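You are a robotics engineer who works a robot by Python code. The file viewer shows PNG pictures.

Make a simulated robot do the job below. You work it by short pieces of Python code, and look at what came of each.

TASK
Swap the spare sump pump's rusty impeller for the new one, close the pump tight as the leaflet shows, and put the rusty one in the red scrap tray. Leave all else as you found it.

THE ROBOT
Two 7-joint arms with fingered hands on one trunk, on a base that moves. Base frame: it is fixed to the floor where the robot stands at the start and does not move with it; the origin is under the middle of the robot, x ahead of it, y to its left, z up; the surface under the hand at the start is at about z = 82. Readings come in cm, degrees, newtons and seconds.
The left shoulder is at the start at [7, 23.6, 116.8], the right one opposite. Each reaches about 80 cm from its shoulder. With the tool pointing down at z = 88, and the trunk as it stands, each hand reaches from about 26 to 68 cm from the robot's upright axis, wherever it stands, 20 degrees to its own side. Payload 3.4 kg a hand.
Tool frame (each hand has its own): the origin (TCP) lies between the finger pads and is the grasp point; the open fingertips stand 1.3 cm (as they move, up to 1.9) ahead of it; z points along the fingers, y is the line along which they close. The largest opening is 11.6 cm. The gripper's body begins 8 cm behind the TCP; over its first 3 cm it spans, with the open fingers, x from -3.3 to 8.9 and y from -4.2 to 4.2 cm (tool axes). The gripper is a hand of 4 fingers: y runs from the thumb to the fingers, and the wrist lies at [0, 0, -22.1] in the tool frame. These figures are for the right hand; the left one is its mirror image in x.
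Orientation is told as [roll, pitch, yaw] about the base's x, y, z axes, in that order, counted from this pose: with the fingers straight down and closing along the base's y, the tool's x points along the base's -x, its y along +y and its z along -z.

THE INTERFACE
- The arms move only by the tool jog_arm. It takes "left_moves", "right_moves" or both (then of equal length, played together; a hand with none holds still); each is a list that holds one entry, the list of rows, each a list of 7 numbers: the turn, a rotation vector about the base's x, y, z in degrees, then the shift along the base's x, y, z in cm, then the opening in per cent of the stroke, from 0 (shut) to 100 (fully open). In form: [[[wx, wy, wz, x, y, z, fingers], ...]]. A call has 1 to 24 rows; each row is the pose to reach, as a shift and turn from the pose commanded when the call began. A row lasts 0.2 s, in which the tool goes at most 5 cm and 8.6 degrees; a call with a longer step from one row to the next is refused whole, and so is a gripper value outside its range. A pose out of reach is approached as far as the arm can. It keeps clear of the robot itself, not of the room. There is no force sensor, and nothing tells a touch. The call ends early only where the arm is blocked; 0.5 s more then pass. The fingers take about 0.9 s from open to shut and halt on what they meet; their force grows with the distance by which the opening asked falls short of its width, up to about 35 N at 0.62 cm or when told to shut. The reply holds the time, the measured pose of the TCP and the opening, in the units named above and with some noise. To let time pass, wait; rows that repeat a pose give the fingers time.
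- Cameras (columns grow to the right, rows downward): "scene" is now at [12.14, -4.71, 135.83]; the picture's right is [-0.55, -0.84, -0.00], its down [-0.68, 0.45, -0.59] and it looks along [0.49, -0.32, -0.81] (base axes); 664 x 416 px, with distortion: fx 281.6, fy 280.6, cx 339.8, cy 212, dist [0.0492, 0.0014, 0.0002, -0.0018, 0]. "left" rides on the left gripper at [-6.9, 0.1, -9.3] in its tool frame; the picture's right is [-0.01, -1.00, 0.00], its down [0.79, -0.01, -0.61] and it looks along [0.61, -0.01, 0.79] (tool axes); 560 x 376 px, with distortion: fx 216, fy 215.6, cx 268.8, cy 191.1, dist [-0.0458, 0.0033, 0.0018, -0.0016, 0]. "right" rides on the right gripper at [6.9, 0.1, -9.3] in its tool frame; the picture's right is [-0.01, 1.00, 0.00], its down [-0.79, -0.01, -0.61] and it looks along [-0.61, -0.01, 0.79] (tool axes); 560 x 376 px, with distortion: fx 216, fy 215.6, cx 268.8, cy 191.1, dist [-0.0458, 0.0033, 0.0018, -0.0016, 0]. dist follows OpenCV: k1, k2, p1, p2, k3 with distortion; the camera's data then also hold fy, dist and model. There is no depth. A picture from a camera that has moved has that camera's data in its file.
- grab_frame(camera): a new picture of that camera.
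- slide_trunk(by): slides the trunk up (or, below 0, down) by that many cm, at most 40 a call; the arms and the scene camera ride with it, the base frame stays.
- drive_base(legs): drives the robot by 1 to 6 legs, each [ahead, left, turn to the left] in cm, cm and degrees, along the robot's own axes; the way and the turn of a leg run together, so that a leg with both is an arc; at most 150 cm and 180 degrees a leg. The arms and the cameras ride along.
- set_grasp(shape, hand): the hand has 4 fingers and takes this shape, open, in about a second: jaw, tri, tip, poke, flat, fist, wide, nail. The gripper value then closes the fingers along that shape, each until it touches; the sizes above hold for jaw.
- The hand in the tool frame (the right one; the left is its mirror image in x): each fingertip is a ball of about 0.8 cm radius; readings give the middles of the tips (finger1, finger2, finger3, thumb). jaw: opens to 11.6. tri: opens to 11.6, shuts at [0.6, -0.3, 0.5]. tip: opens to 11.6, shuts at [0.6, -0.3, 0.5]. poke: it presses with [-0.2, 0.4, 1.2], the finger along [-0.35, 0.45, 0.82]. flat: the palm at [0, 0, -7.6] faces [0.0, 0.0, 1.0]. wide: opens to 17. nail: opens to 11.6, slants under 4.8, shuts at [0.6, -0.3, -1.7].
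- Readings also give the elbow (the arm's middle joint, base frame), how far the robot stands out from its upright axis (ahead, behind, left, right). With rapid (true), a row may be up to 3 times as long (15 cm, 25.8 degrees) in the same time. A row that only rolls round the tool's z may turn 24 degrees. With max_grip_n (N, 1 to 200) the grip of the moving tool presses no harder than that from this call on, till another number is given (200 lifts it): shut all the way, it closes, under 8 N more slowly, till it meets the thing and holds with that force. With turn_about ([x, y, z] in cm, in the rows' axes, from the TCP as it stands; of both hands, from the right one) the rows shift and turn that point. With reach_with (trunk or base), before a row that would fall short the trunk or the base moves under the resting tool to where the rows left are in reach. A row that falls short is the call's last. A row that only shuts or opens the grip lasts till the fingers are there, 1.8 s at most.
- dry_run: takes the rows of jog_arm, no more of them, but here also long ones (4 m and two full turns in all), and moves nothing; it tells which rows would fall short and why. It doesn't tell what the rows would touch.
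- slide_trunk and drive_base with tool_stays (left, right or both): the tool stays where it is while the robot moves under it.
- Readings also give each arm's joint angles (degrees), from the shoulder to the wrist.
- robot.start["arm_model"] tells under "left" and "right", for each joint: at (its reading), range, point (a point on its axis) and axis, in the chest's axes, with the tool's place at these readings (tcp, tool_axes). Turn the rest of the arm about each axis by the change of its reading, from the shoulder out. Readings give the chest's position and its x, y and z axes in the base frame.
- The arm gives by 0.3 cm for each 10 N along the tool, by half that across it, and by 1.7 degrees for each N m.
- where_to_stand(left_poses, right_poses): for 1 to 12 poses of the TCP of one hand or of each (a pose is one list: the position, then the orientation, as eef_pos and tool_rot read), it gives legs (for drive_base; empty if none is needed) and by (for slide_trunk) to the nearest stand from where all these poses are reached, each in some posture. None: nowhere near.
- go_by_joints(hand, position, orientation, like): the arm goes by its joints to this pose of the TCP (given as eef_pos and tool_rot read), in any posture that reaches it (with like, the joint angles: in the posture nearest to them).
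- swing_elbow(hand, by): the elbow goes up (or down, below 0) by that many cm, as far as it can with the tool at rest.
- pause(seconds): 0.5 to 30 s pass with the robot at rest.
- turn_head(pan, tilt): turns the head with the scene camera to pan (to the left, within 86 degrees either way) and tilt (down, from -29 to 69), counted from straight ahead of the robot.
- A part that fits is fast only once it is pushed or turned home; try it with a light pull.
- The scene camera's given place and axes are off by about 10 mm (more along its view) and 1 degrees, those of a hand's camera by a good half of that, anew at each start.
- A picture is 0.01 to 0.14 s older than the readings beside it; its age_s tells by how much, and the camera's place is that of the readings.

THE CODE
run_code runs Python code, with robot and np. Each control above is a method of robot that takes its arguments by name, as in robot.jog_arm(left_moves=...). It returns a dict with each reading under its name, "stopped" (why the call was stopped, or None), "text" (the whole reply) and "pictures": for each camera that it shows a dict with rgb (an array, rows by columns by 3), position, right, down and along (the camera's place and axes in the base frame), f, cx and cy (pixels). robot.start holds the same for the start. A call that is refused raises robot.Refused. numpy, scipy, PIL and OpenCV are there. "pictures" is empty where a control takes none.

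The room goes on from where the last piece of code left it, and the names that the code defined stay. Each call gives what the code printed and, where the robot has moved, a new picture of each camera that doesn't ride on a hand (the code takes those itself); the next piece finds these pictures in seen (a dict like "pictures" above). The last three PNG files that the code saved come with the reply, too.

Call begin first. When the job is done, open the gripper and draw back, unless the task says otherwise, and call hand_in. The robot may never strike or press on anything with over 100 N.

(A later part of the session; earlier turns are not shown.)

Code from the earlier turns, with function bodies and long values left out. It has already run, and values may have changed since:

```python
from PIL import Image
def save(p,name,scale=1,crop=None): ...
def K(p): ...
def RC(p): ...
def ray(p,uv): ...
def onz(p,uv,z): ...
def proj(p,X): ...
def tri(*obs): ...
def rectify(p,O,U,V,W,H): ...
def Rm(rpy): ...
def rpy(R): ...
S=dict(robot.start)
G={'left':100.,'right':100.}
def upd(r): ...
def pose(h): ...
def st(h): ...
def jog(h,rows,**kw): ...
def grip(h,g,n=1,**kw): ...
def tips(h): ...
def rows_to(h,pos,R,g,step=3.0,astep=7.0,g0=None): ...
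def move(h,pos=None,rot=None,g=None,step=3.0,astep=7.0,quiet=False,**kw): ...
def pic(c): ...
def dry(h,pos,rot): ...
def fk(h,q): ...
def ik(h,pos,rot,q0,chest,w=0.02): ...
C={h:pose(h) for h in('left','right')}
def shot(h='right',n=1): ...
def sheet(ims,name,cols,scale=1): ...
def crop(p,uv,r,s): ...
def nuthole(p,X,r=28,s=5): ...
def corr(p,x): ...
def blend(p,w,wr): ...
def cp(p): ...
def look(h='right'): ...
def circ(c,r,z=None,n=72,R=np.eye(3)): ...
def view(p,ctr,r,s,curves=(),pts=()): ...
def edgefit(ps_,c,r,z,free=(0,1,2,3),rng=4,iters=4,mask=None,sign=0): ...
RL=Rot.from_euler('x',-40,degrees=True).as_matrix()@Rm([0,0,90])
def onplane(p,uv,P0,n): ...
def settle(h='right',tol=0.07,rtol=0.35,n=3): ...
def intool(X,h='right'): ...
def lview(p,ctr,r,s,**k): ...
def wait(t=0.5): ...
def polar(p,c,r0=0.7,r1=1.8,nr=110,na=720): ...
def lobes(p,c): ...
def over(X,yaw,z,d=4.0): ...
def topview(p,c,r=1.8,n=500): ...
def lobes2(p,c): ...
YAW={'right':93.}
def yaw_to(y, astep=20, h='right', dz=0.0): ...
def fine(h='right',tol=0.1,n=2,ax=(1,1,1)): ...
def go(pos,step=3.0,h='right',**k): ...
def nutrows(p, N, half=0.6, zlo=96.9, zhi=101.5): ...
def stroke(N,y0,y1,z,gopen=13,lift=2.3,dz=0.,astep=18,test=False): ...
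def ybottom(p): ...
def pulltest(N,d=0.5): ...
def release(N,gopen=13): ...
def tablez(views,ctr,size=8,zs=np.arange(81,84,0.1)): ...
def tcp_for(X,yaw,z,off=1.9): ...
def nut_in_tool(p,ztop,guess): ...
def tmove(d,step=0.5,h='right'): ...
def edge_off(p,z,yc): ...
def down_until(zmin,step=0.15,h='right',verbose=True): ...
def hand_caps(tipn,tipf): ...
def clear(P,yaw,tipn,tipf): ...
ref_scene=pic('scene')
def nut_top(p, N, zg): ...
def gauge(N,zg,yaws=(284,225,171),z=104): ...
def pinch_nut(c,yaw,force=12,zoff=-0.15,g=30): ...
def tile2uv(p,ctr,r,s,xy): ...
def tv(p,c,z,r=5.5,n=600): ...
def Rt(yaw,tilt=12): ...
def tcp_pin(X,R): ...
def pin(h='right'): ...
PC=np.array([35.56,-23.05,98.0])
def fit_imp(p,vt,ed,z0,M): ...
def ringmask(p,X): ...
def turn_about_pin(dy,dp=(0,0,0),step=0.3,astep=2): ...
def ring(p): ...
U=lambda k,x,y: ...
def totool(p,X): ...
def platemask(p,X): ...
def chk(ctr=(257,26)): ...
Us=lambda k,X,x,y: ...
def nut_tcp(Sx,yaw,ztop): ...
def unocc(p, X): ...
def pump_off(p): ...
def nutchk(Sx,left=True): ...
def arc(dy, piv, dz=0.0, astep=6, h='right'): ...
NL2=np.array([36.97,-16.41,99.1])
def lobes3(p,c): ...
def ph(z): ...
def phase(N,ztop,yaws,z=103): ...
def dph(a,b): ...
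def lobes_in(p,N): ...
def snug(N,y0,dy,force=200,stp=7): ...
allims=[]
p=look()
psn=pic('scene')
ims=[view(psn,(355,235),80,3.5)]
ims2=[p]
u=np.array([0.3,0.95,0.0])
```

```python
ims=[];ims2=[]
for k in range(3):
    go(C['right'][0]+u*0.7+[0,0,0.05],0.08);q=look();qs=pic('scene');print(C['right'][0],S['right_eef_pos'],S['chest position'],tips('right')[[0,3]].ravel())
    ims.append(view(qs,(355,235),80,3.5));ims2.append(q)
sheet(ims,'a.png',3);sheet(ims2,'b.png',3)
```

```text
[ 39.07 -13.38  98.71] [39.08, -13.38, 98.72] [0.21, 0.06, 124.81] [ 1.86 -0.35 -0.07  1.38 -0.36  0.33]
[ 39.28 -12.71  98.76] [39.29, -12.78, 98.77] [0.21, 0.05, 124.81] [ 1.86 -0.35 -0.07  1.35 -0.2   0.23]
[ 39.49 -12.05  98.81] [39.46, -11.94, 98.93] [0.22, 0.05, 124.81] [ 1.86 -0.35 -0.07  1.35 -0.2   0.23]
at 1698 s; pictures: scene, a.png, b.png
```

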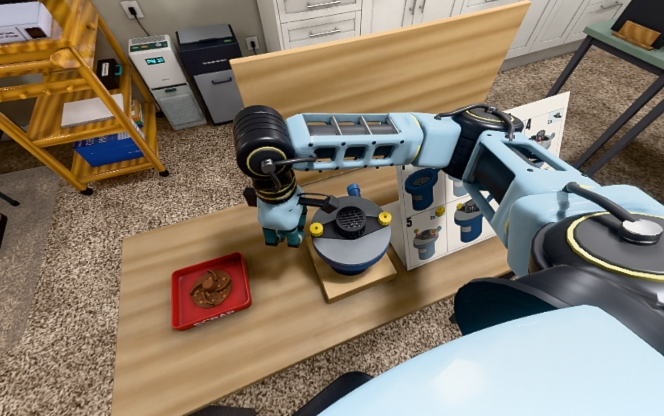

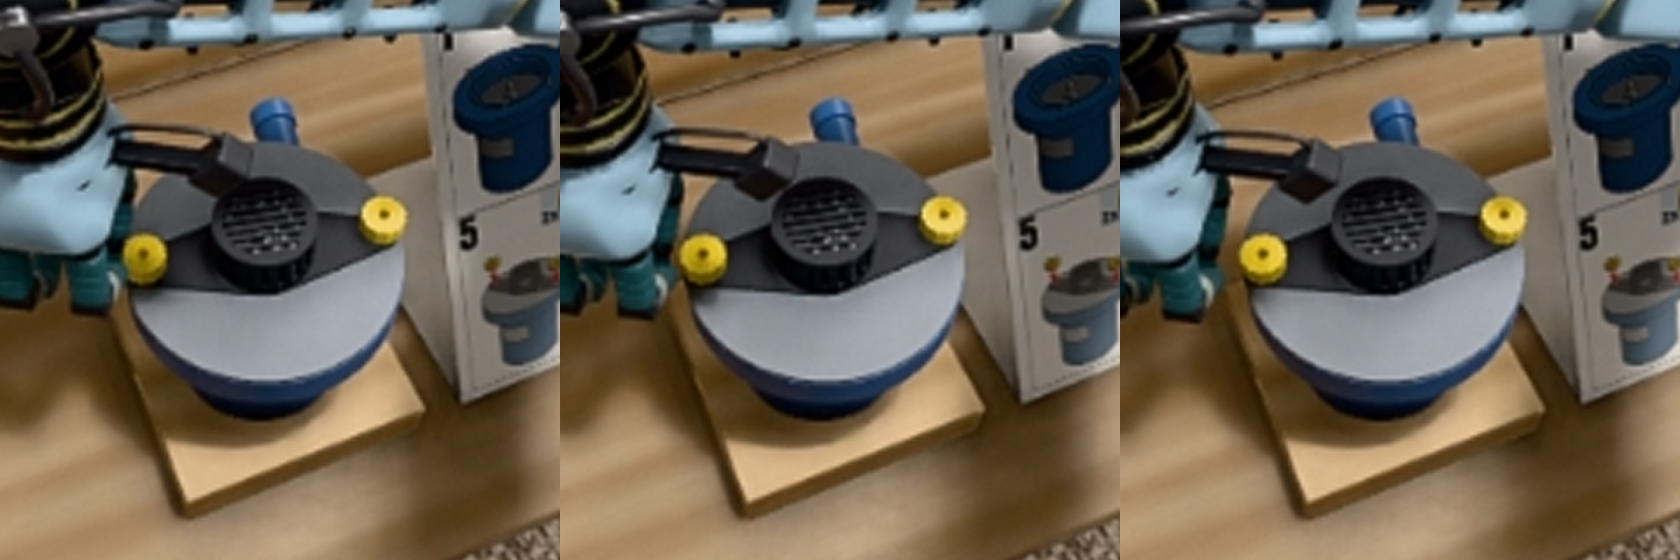

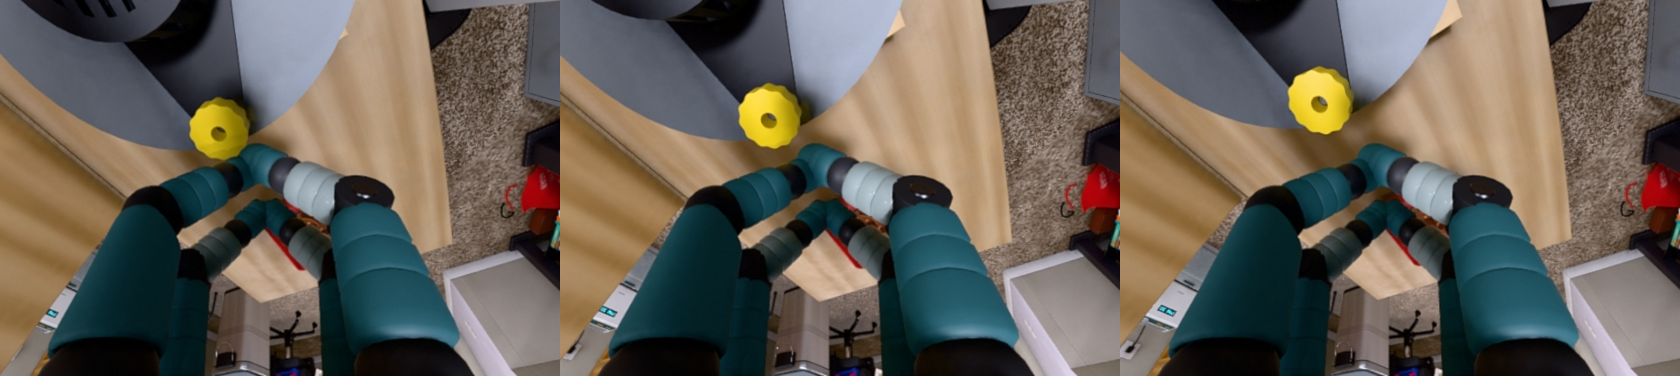

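```python
go(C['right'][0]+[0,0,6],1);grip('right',80,max_grip_n=200);wait();print(tips('right'))
r=upd(robot.swing_elbow(hand='right',by=8));print(S['right_elbow']);st('right')
go([PC[0],PC[1],105],2);fine();Vf=[]
for y in (0,78,168,258):
    yaw_to(y);Vf.append(look())
pl_=edgefit(Vf,PC,7.98,96.96,free=(0,1,2),rng=7)[0];cg=edgefit(Vf,pl_,2.91,100.17,free=(0,1,2),rng=4)[0];print('plate',pl_,'cage',cg)
sheet([view(q,[PC[0],PC[1],98],115,3.6,[circ(pl_[:3],7.98),circ(cg[:3],2.91)]) for q in Vf],'a.png',2)
```

```text
[[ 1.89  5.39  0.5 ]
 [-1.85  5.43  0.55]
 [-1.9  -5.4   0.49]
 [ 1.89 -5.45  0.5 ]]
[28.66, -40.48, 123.58]
right pos [39.31, -12.06, 104.61] rot [-0.1, 0.3, 47.5] gap 9.24 j [85.5, 43.8, -81.8, 119.4, -90.5, 96.3, 117.7]
plate [ 35.77 -23.11  96.95   7.98] cage [ 35.72 -23.06 100.22   2.91]
at 1715 s; pictures: scene, a.png
```

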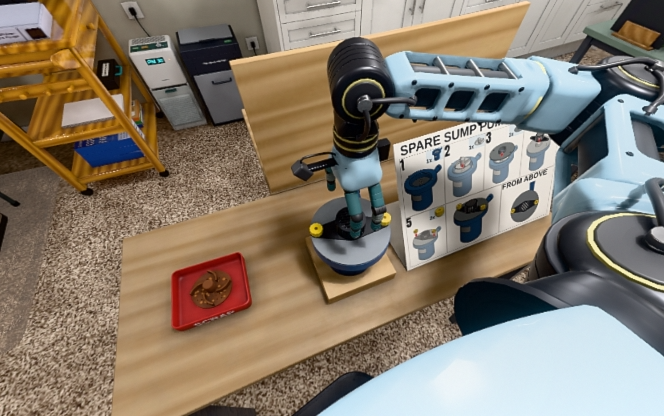

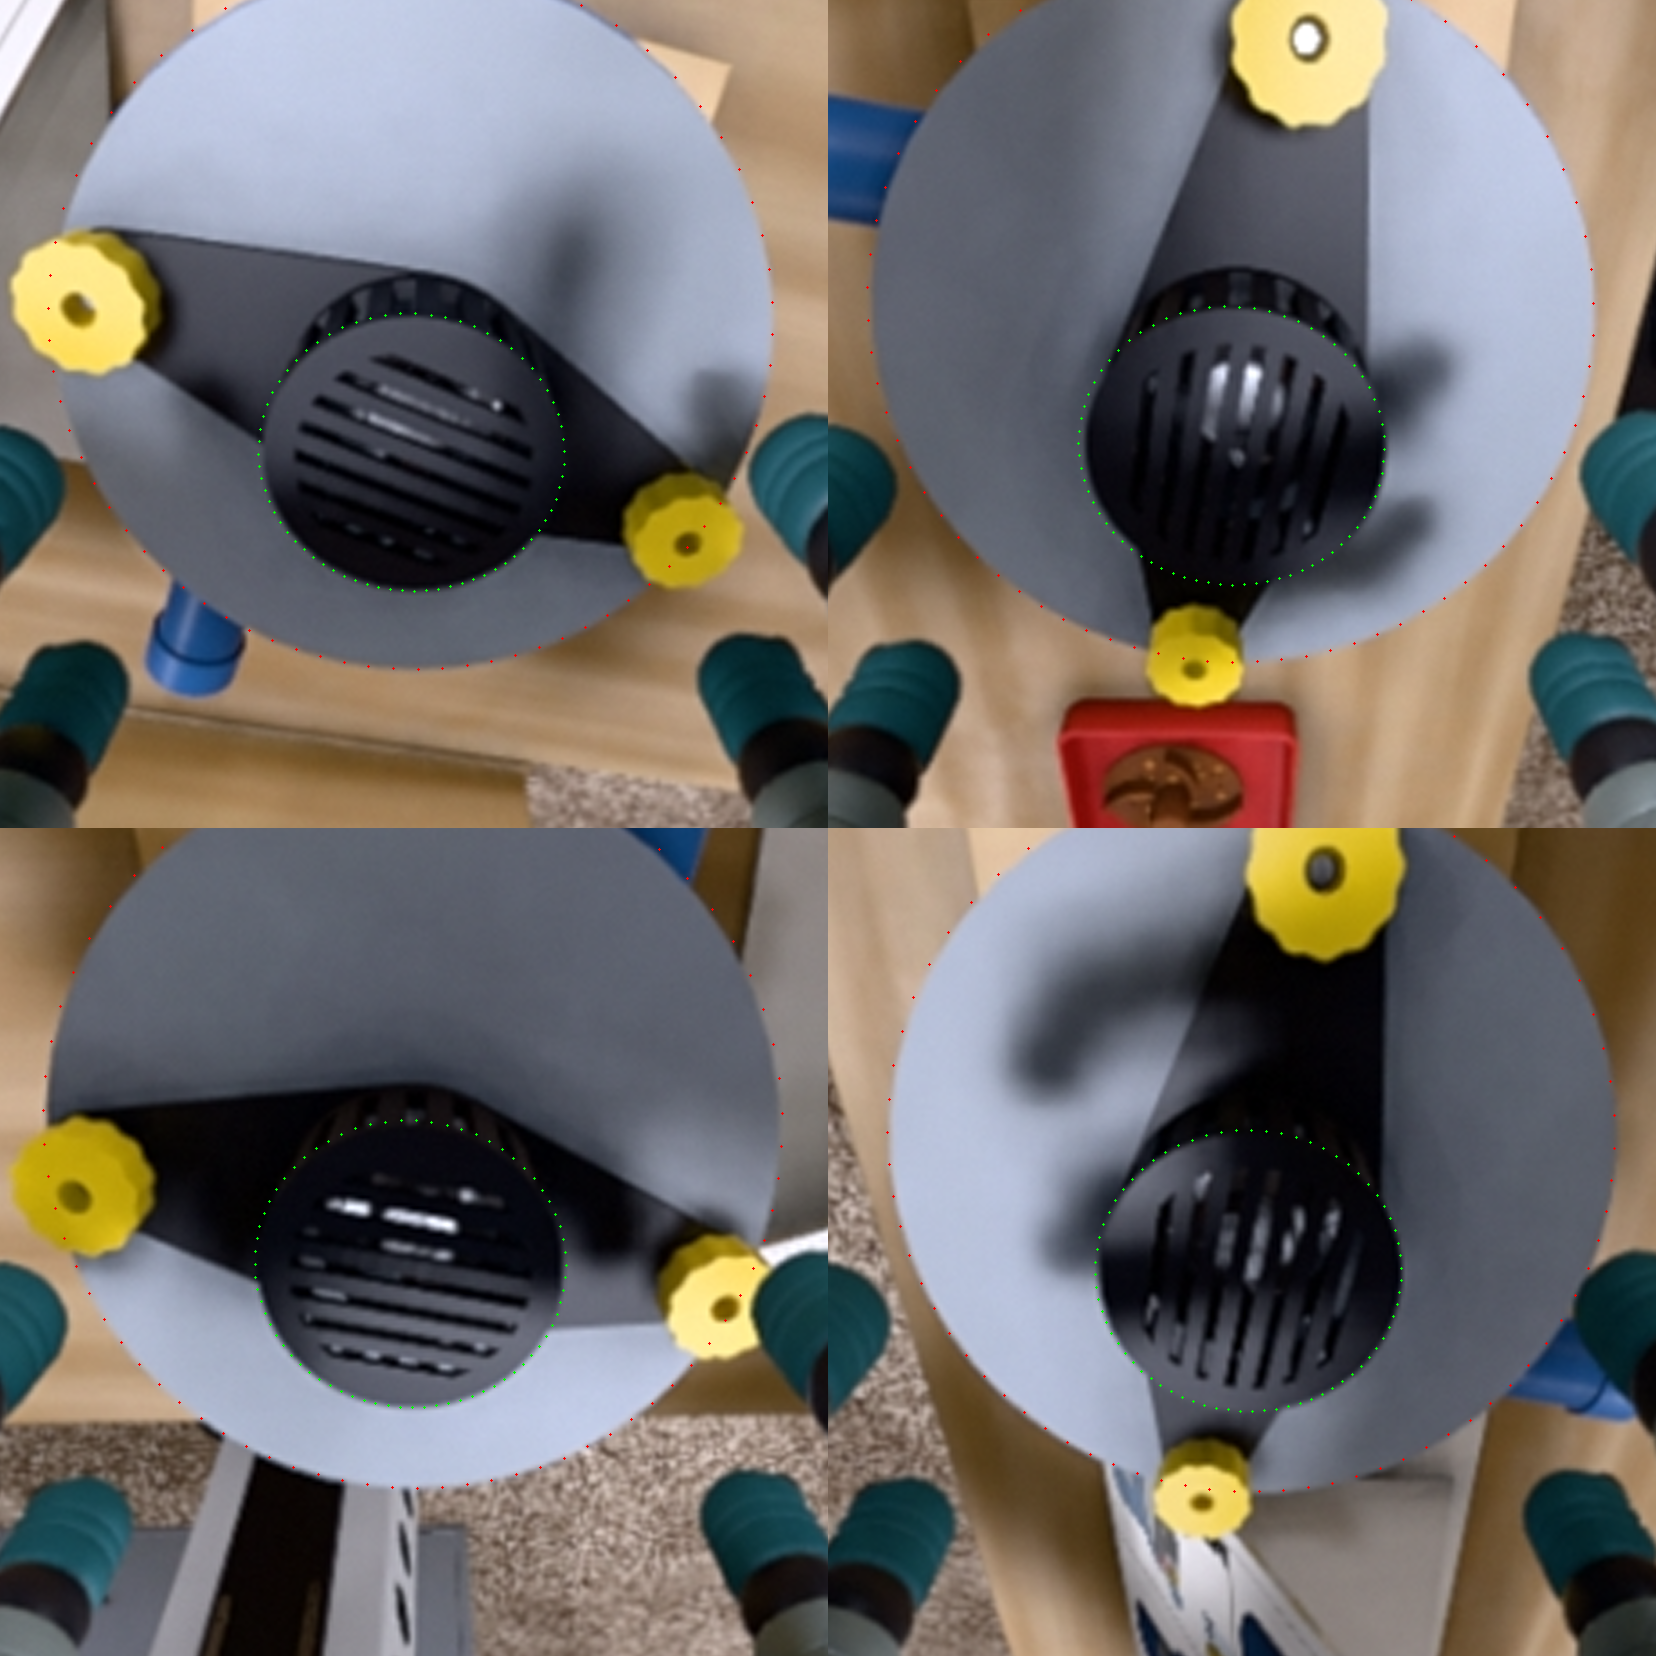

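```python
ang=np.radians(69)
gL=pl_[:3]+6.78*np.array([np.cos(ang),np.sin(ang),0]);gR=2*pl_[:3]-gL
a=edgefit(Vf,gL,1.23,98.8,free=(0,1,2),rng=6)[0][:3];b=edgefit(Vf,gR,1.23,98.8,free=(0,1,2),rng=6)[0][:3]
print(a,b,np.linalg.norm(a-b),np.degrees(np.arctan2(*(a-b)[[1,0]])),(a+b)/2)
NL3,NR3=a.copy(),b.copy()
print('phases',[ph(lobes3(q,a)) for q in Vf[:3]],[ph(lobes3(q,b)) for q in (Vf[0],Vf[3])])
grip('right',13);go([NL3[0],NL3[1],104.5],2)
last=phase(NL3,98.8,(258,90))
pp,t=stroke(NL3,90,48,98.72,dz=0,astep=8);print(pp,t[:,1])
now=phase(NL3,98.8,(48,90));print('turned',round(dph(now,last),1))
```

```text
[ 38.32 -16.92  98.85] [ 33.02 -29.32  98.89] 13.486588508181939 66.84727418751422 [ 35.67 -23.12  98.87]
phases [(21.3, 0.019), (21.4, 0.019), (20.5, 0.025)] [(4.6, 0.025), (2.5, 0.018)]
phase (20.3, 0.026)
[38.53, -16.94, 98.67] [ 0.38  0.34 -0.37 -0.07]
phase (20.8, 0.025)
turned 0.5
at 1741 s; pictures: scene
```

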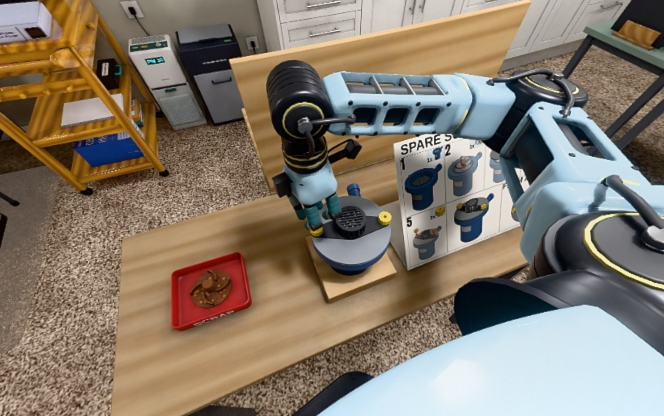

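```python
PC=np.array([35.7,-23.1,98.0])
print([(y,clear(np.r_[NR3[:2],98.72],y,1.55,1.55)) for y in (273,255,231)])
go([NL3[0],NL3[1],104.5],1.5);yaw_to(247);go([NR3[0],NR3[1],104.5],2)
last=phase(NR3,98.82,(231,273))
pp,t=stroke(NR3,273,231,98.72,dz=0,astep=8);print(pp,t[:,1])
now=phase(NR3,98.82,(231,273));print('turned',round(dph(now,last),1))
go([NR3[0],NR3[1]+1,106],1.5);go([37,-21,112],2.5);yaw_to(168);grip('right',100);go([38,-22,120],3)
move('left',[40,12,106],RL,quiet=True);move('left',[39,-3,99],RL,quiet=True)
pl=look('left');Image.fromarray(lview(pl,[PC[0],PC[1],93],110,5)).save('a.png')
move('left',[40,12,106],RL,quiet=True);move('left',[41,26,112],RL,quiet=True)
pe=look();save(pe,'b.png',2);st('right');st('left')
```

```text
[(273, (np.float64(2.7), np.float64(0.4))), (255, (np.float64(1.6), np.float64(1.1))), (231, (np.float64(0.9), np.float64(0.9)))]
phase (4.7, 0.027)
[33.01, -29.53, 98.66] [ 0.56  0.32 -0.32 -0.35]
phase (4.6, 0.026)
turned -0.1
right pos [37.97, -22.19, 119.99] rot [0.2, -0.4, 168.2] gap 11.59 j [102.3, 59.0, -71.6, 116.9, -69.8, 112.5, -15.0]
left pos [41.21, 25.84, 112.23] rot [0.2, 40.0, 89.9] gap 11.58 j [77.0, 83.9, -69.2, 109.8, -52.6, 80.1, 24.9]
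at 1783 s; pictures: scene, a.png, b.png
```

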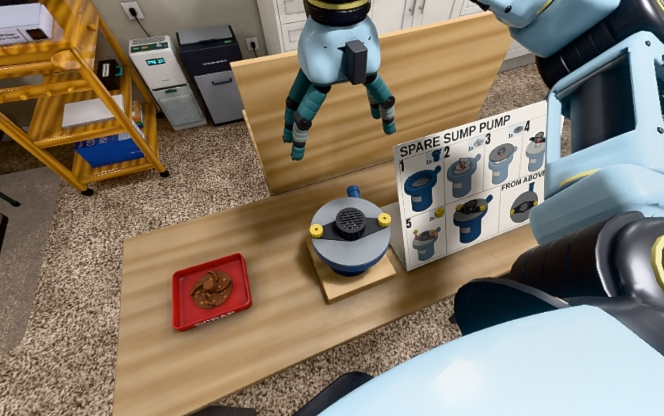

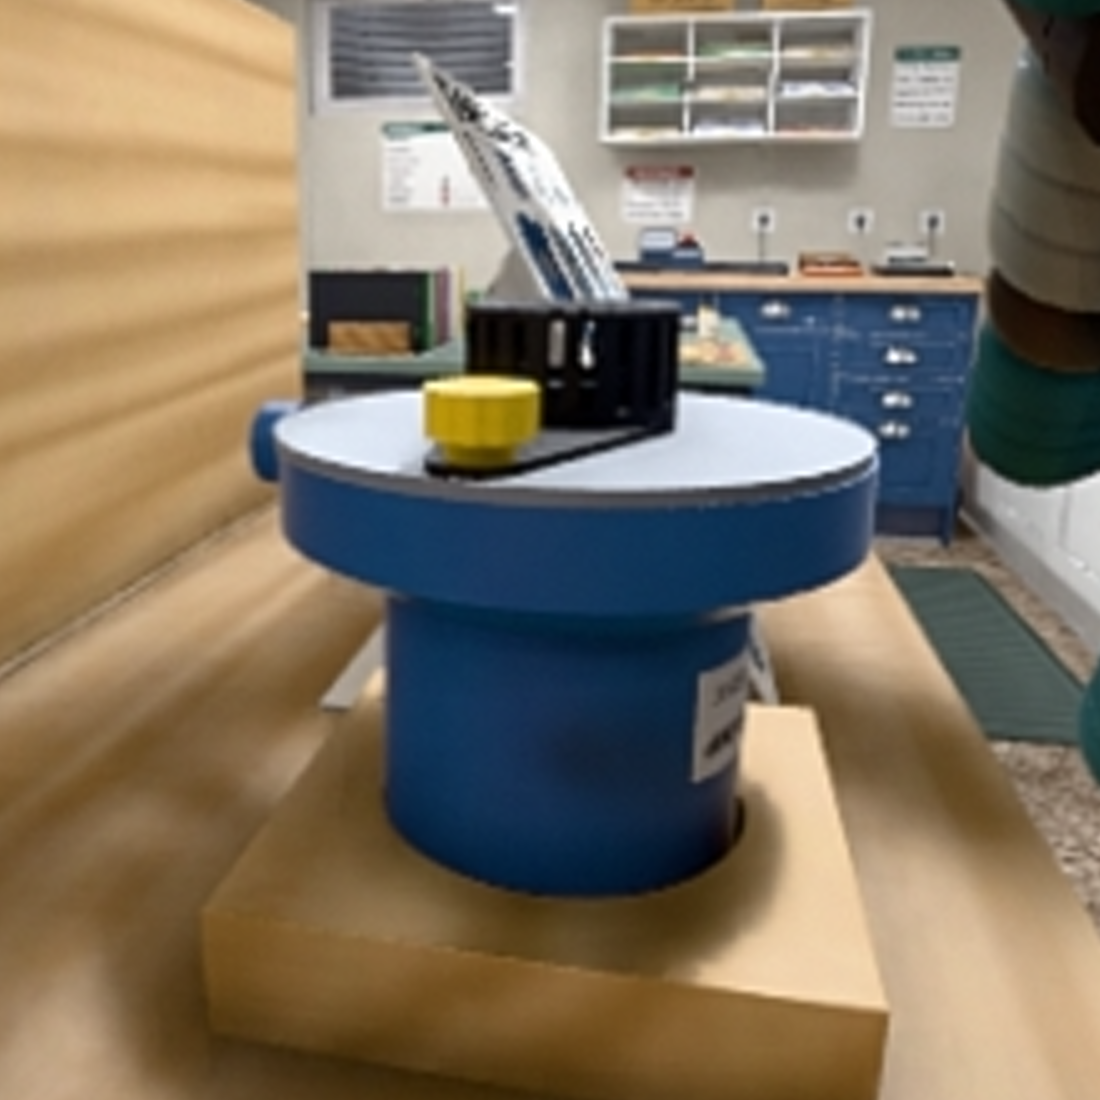

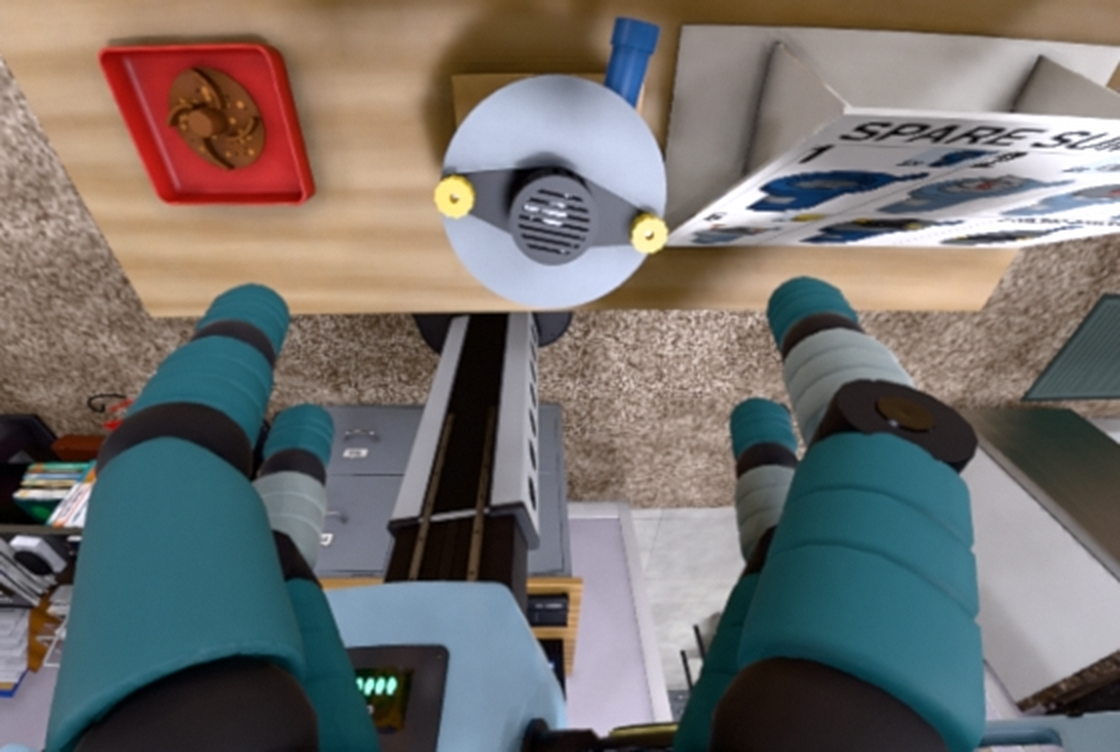

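Request:
hand_in()

```text
Handed in.
```

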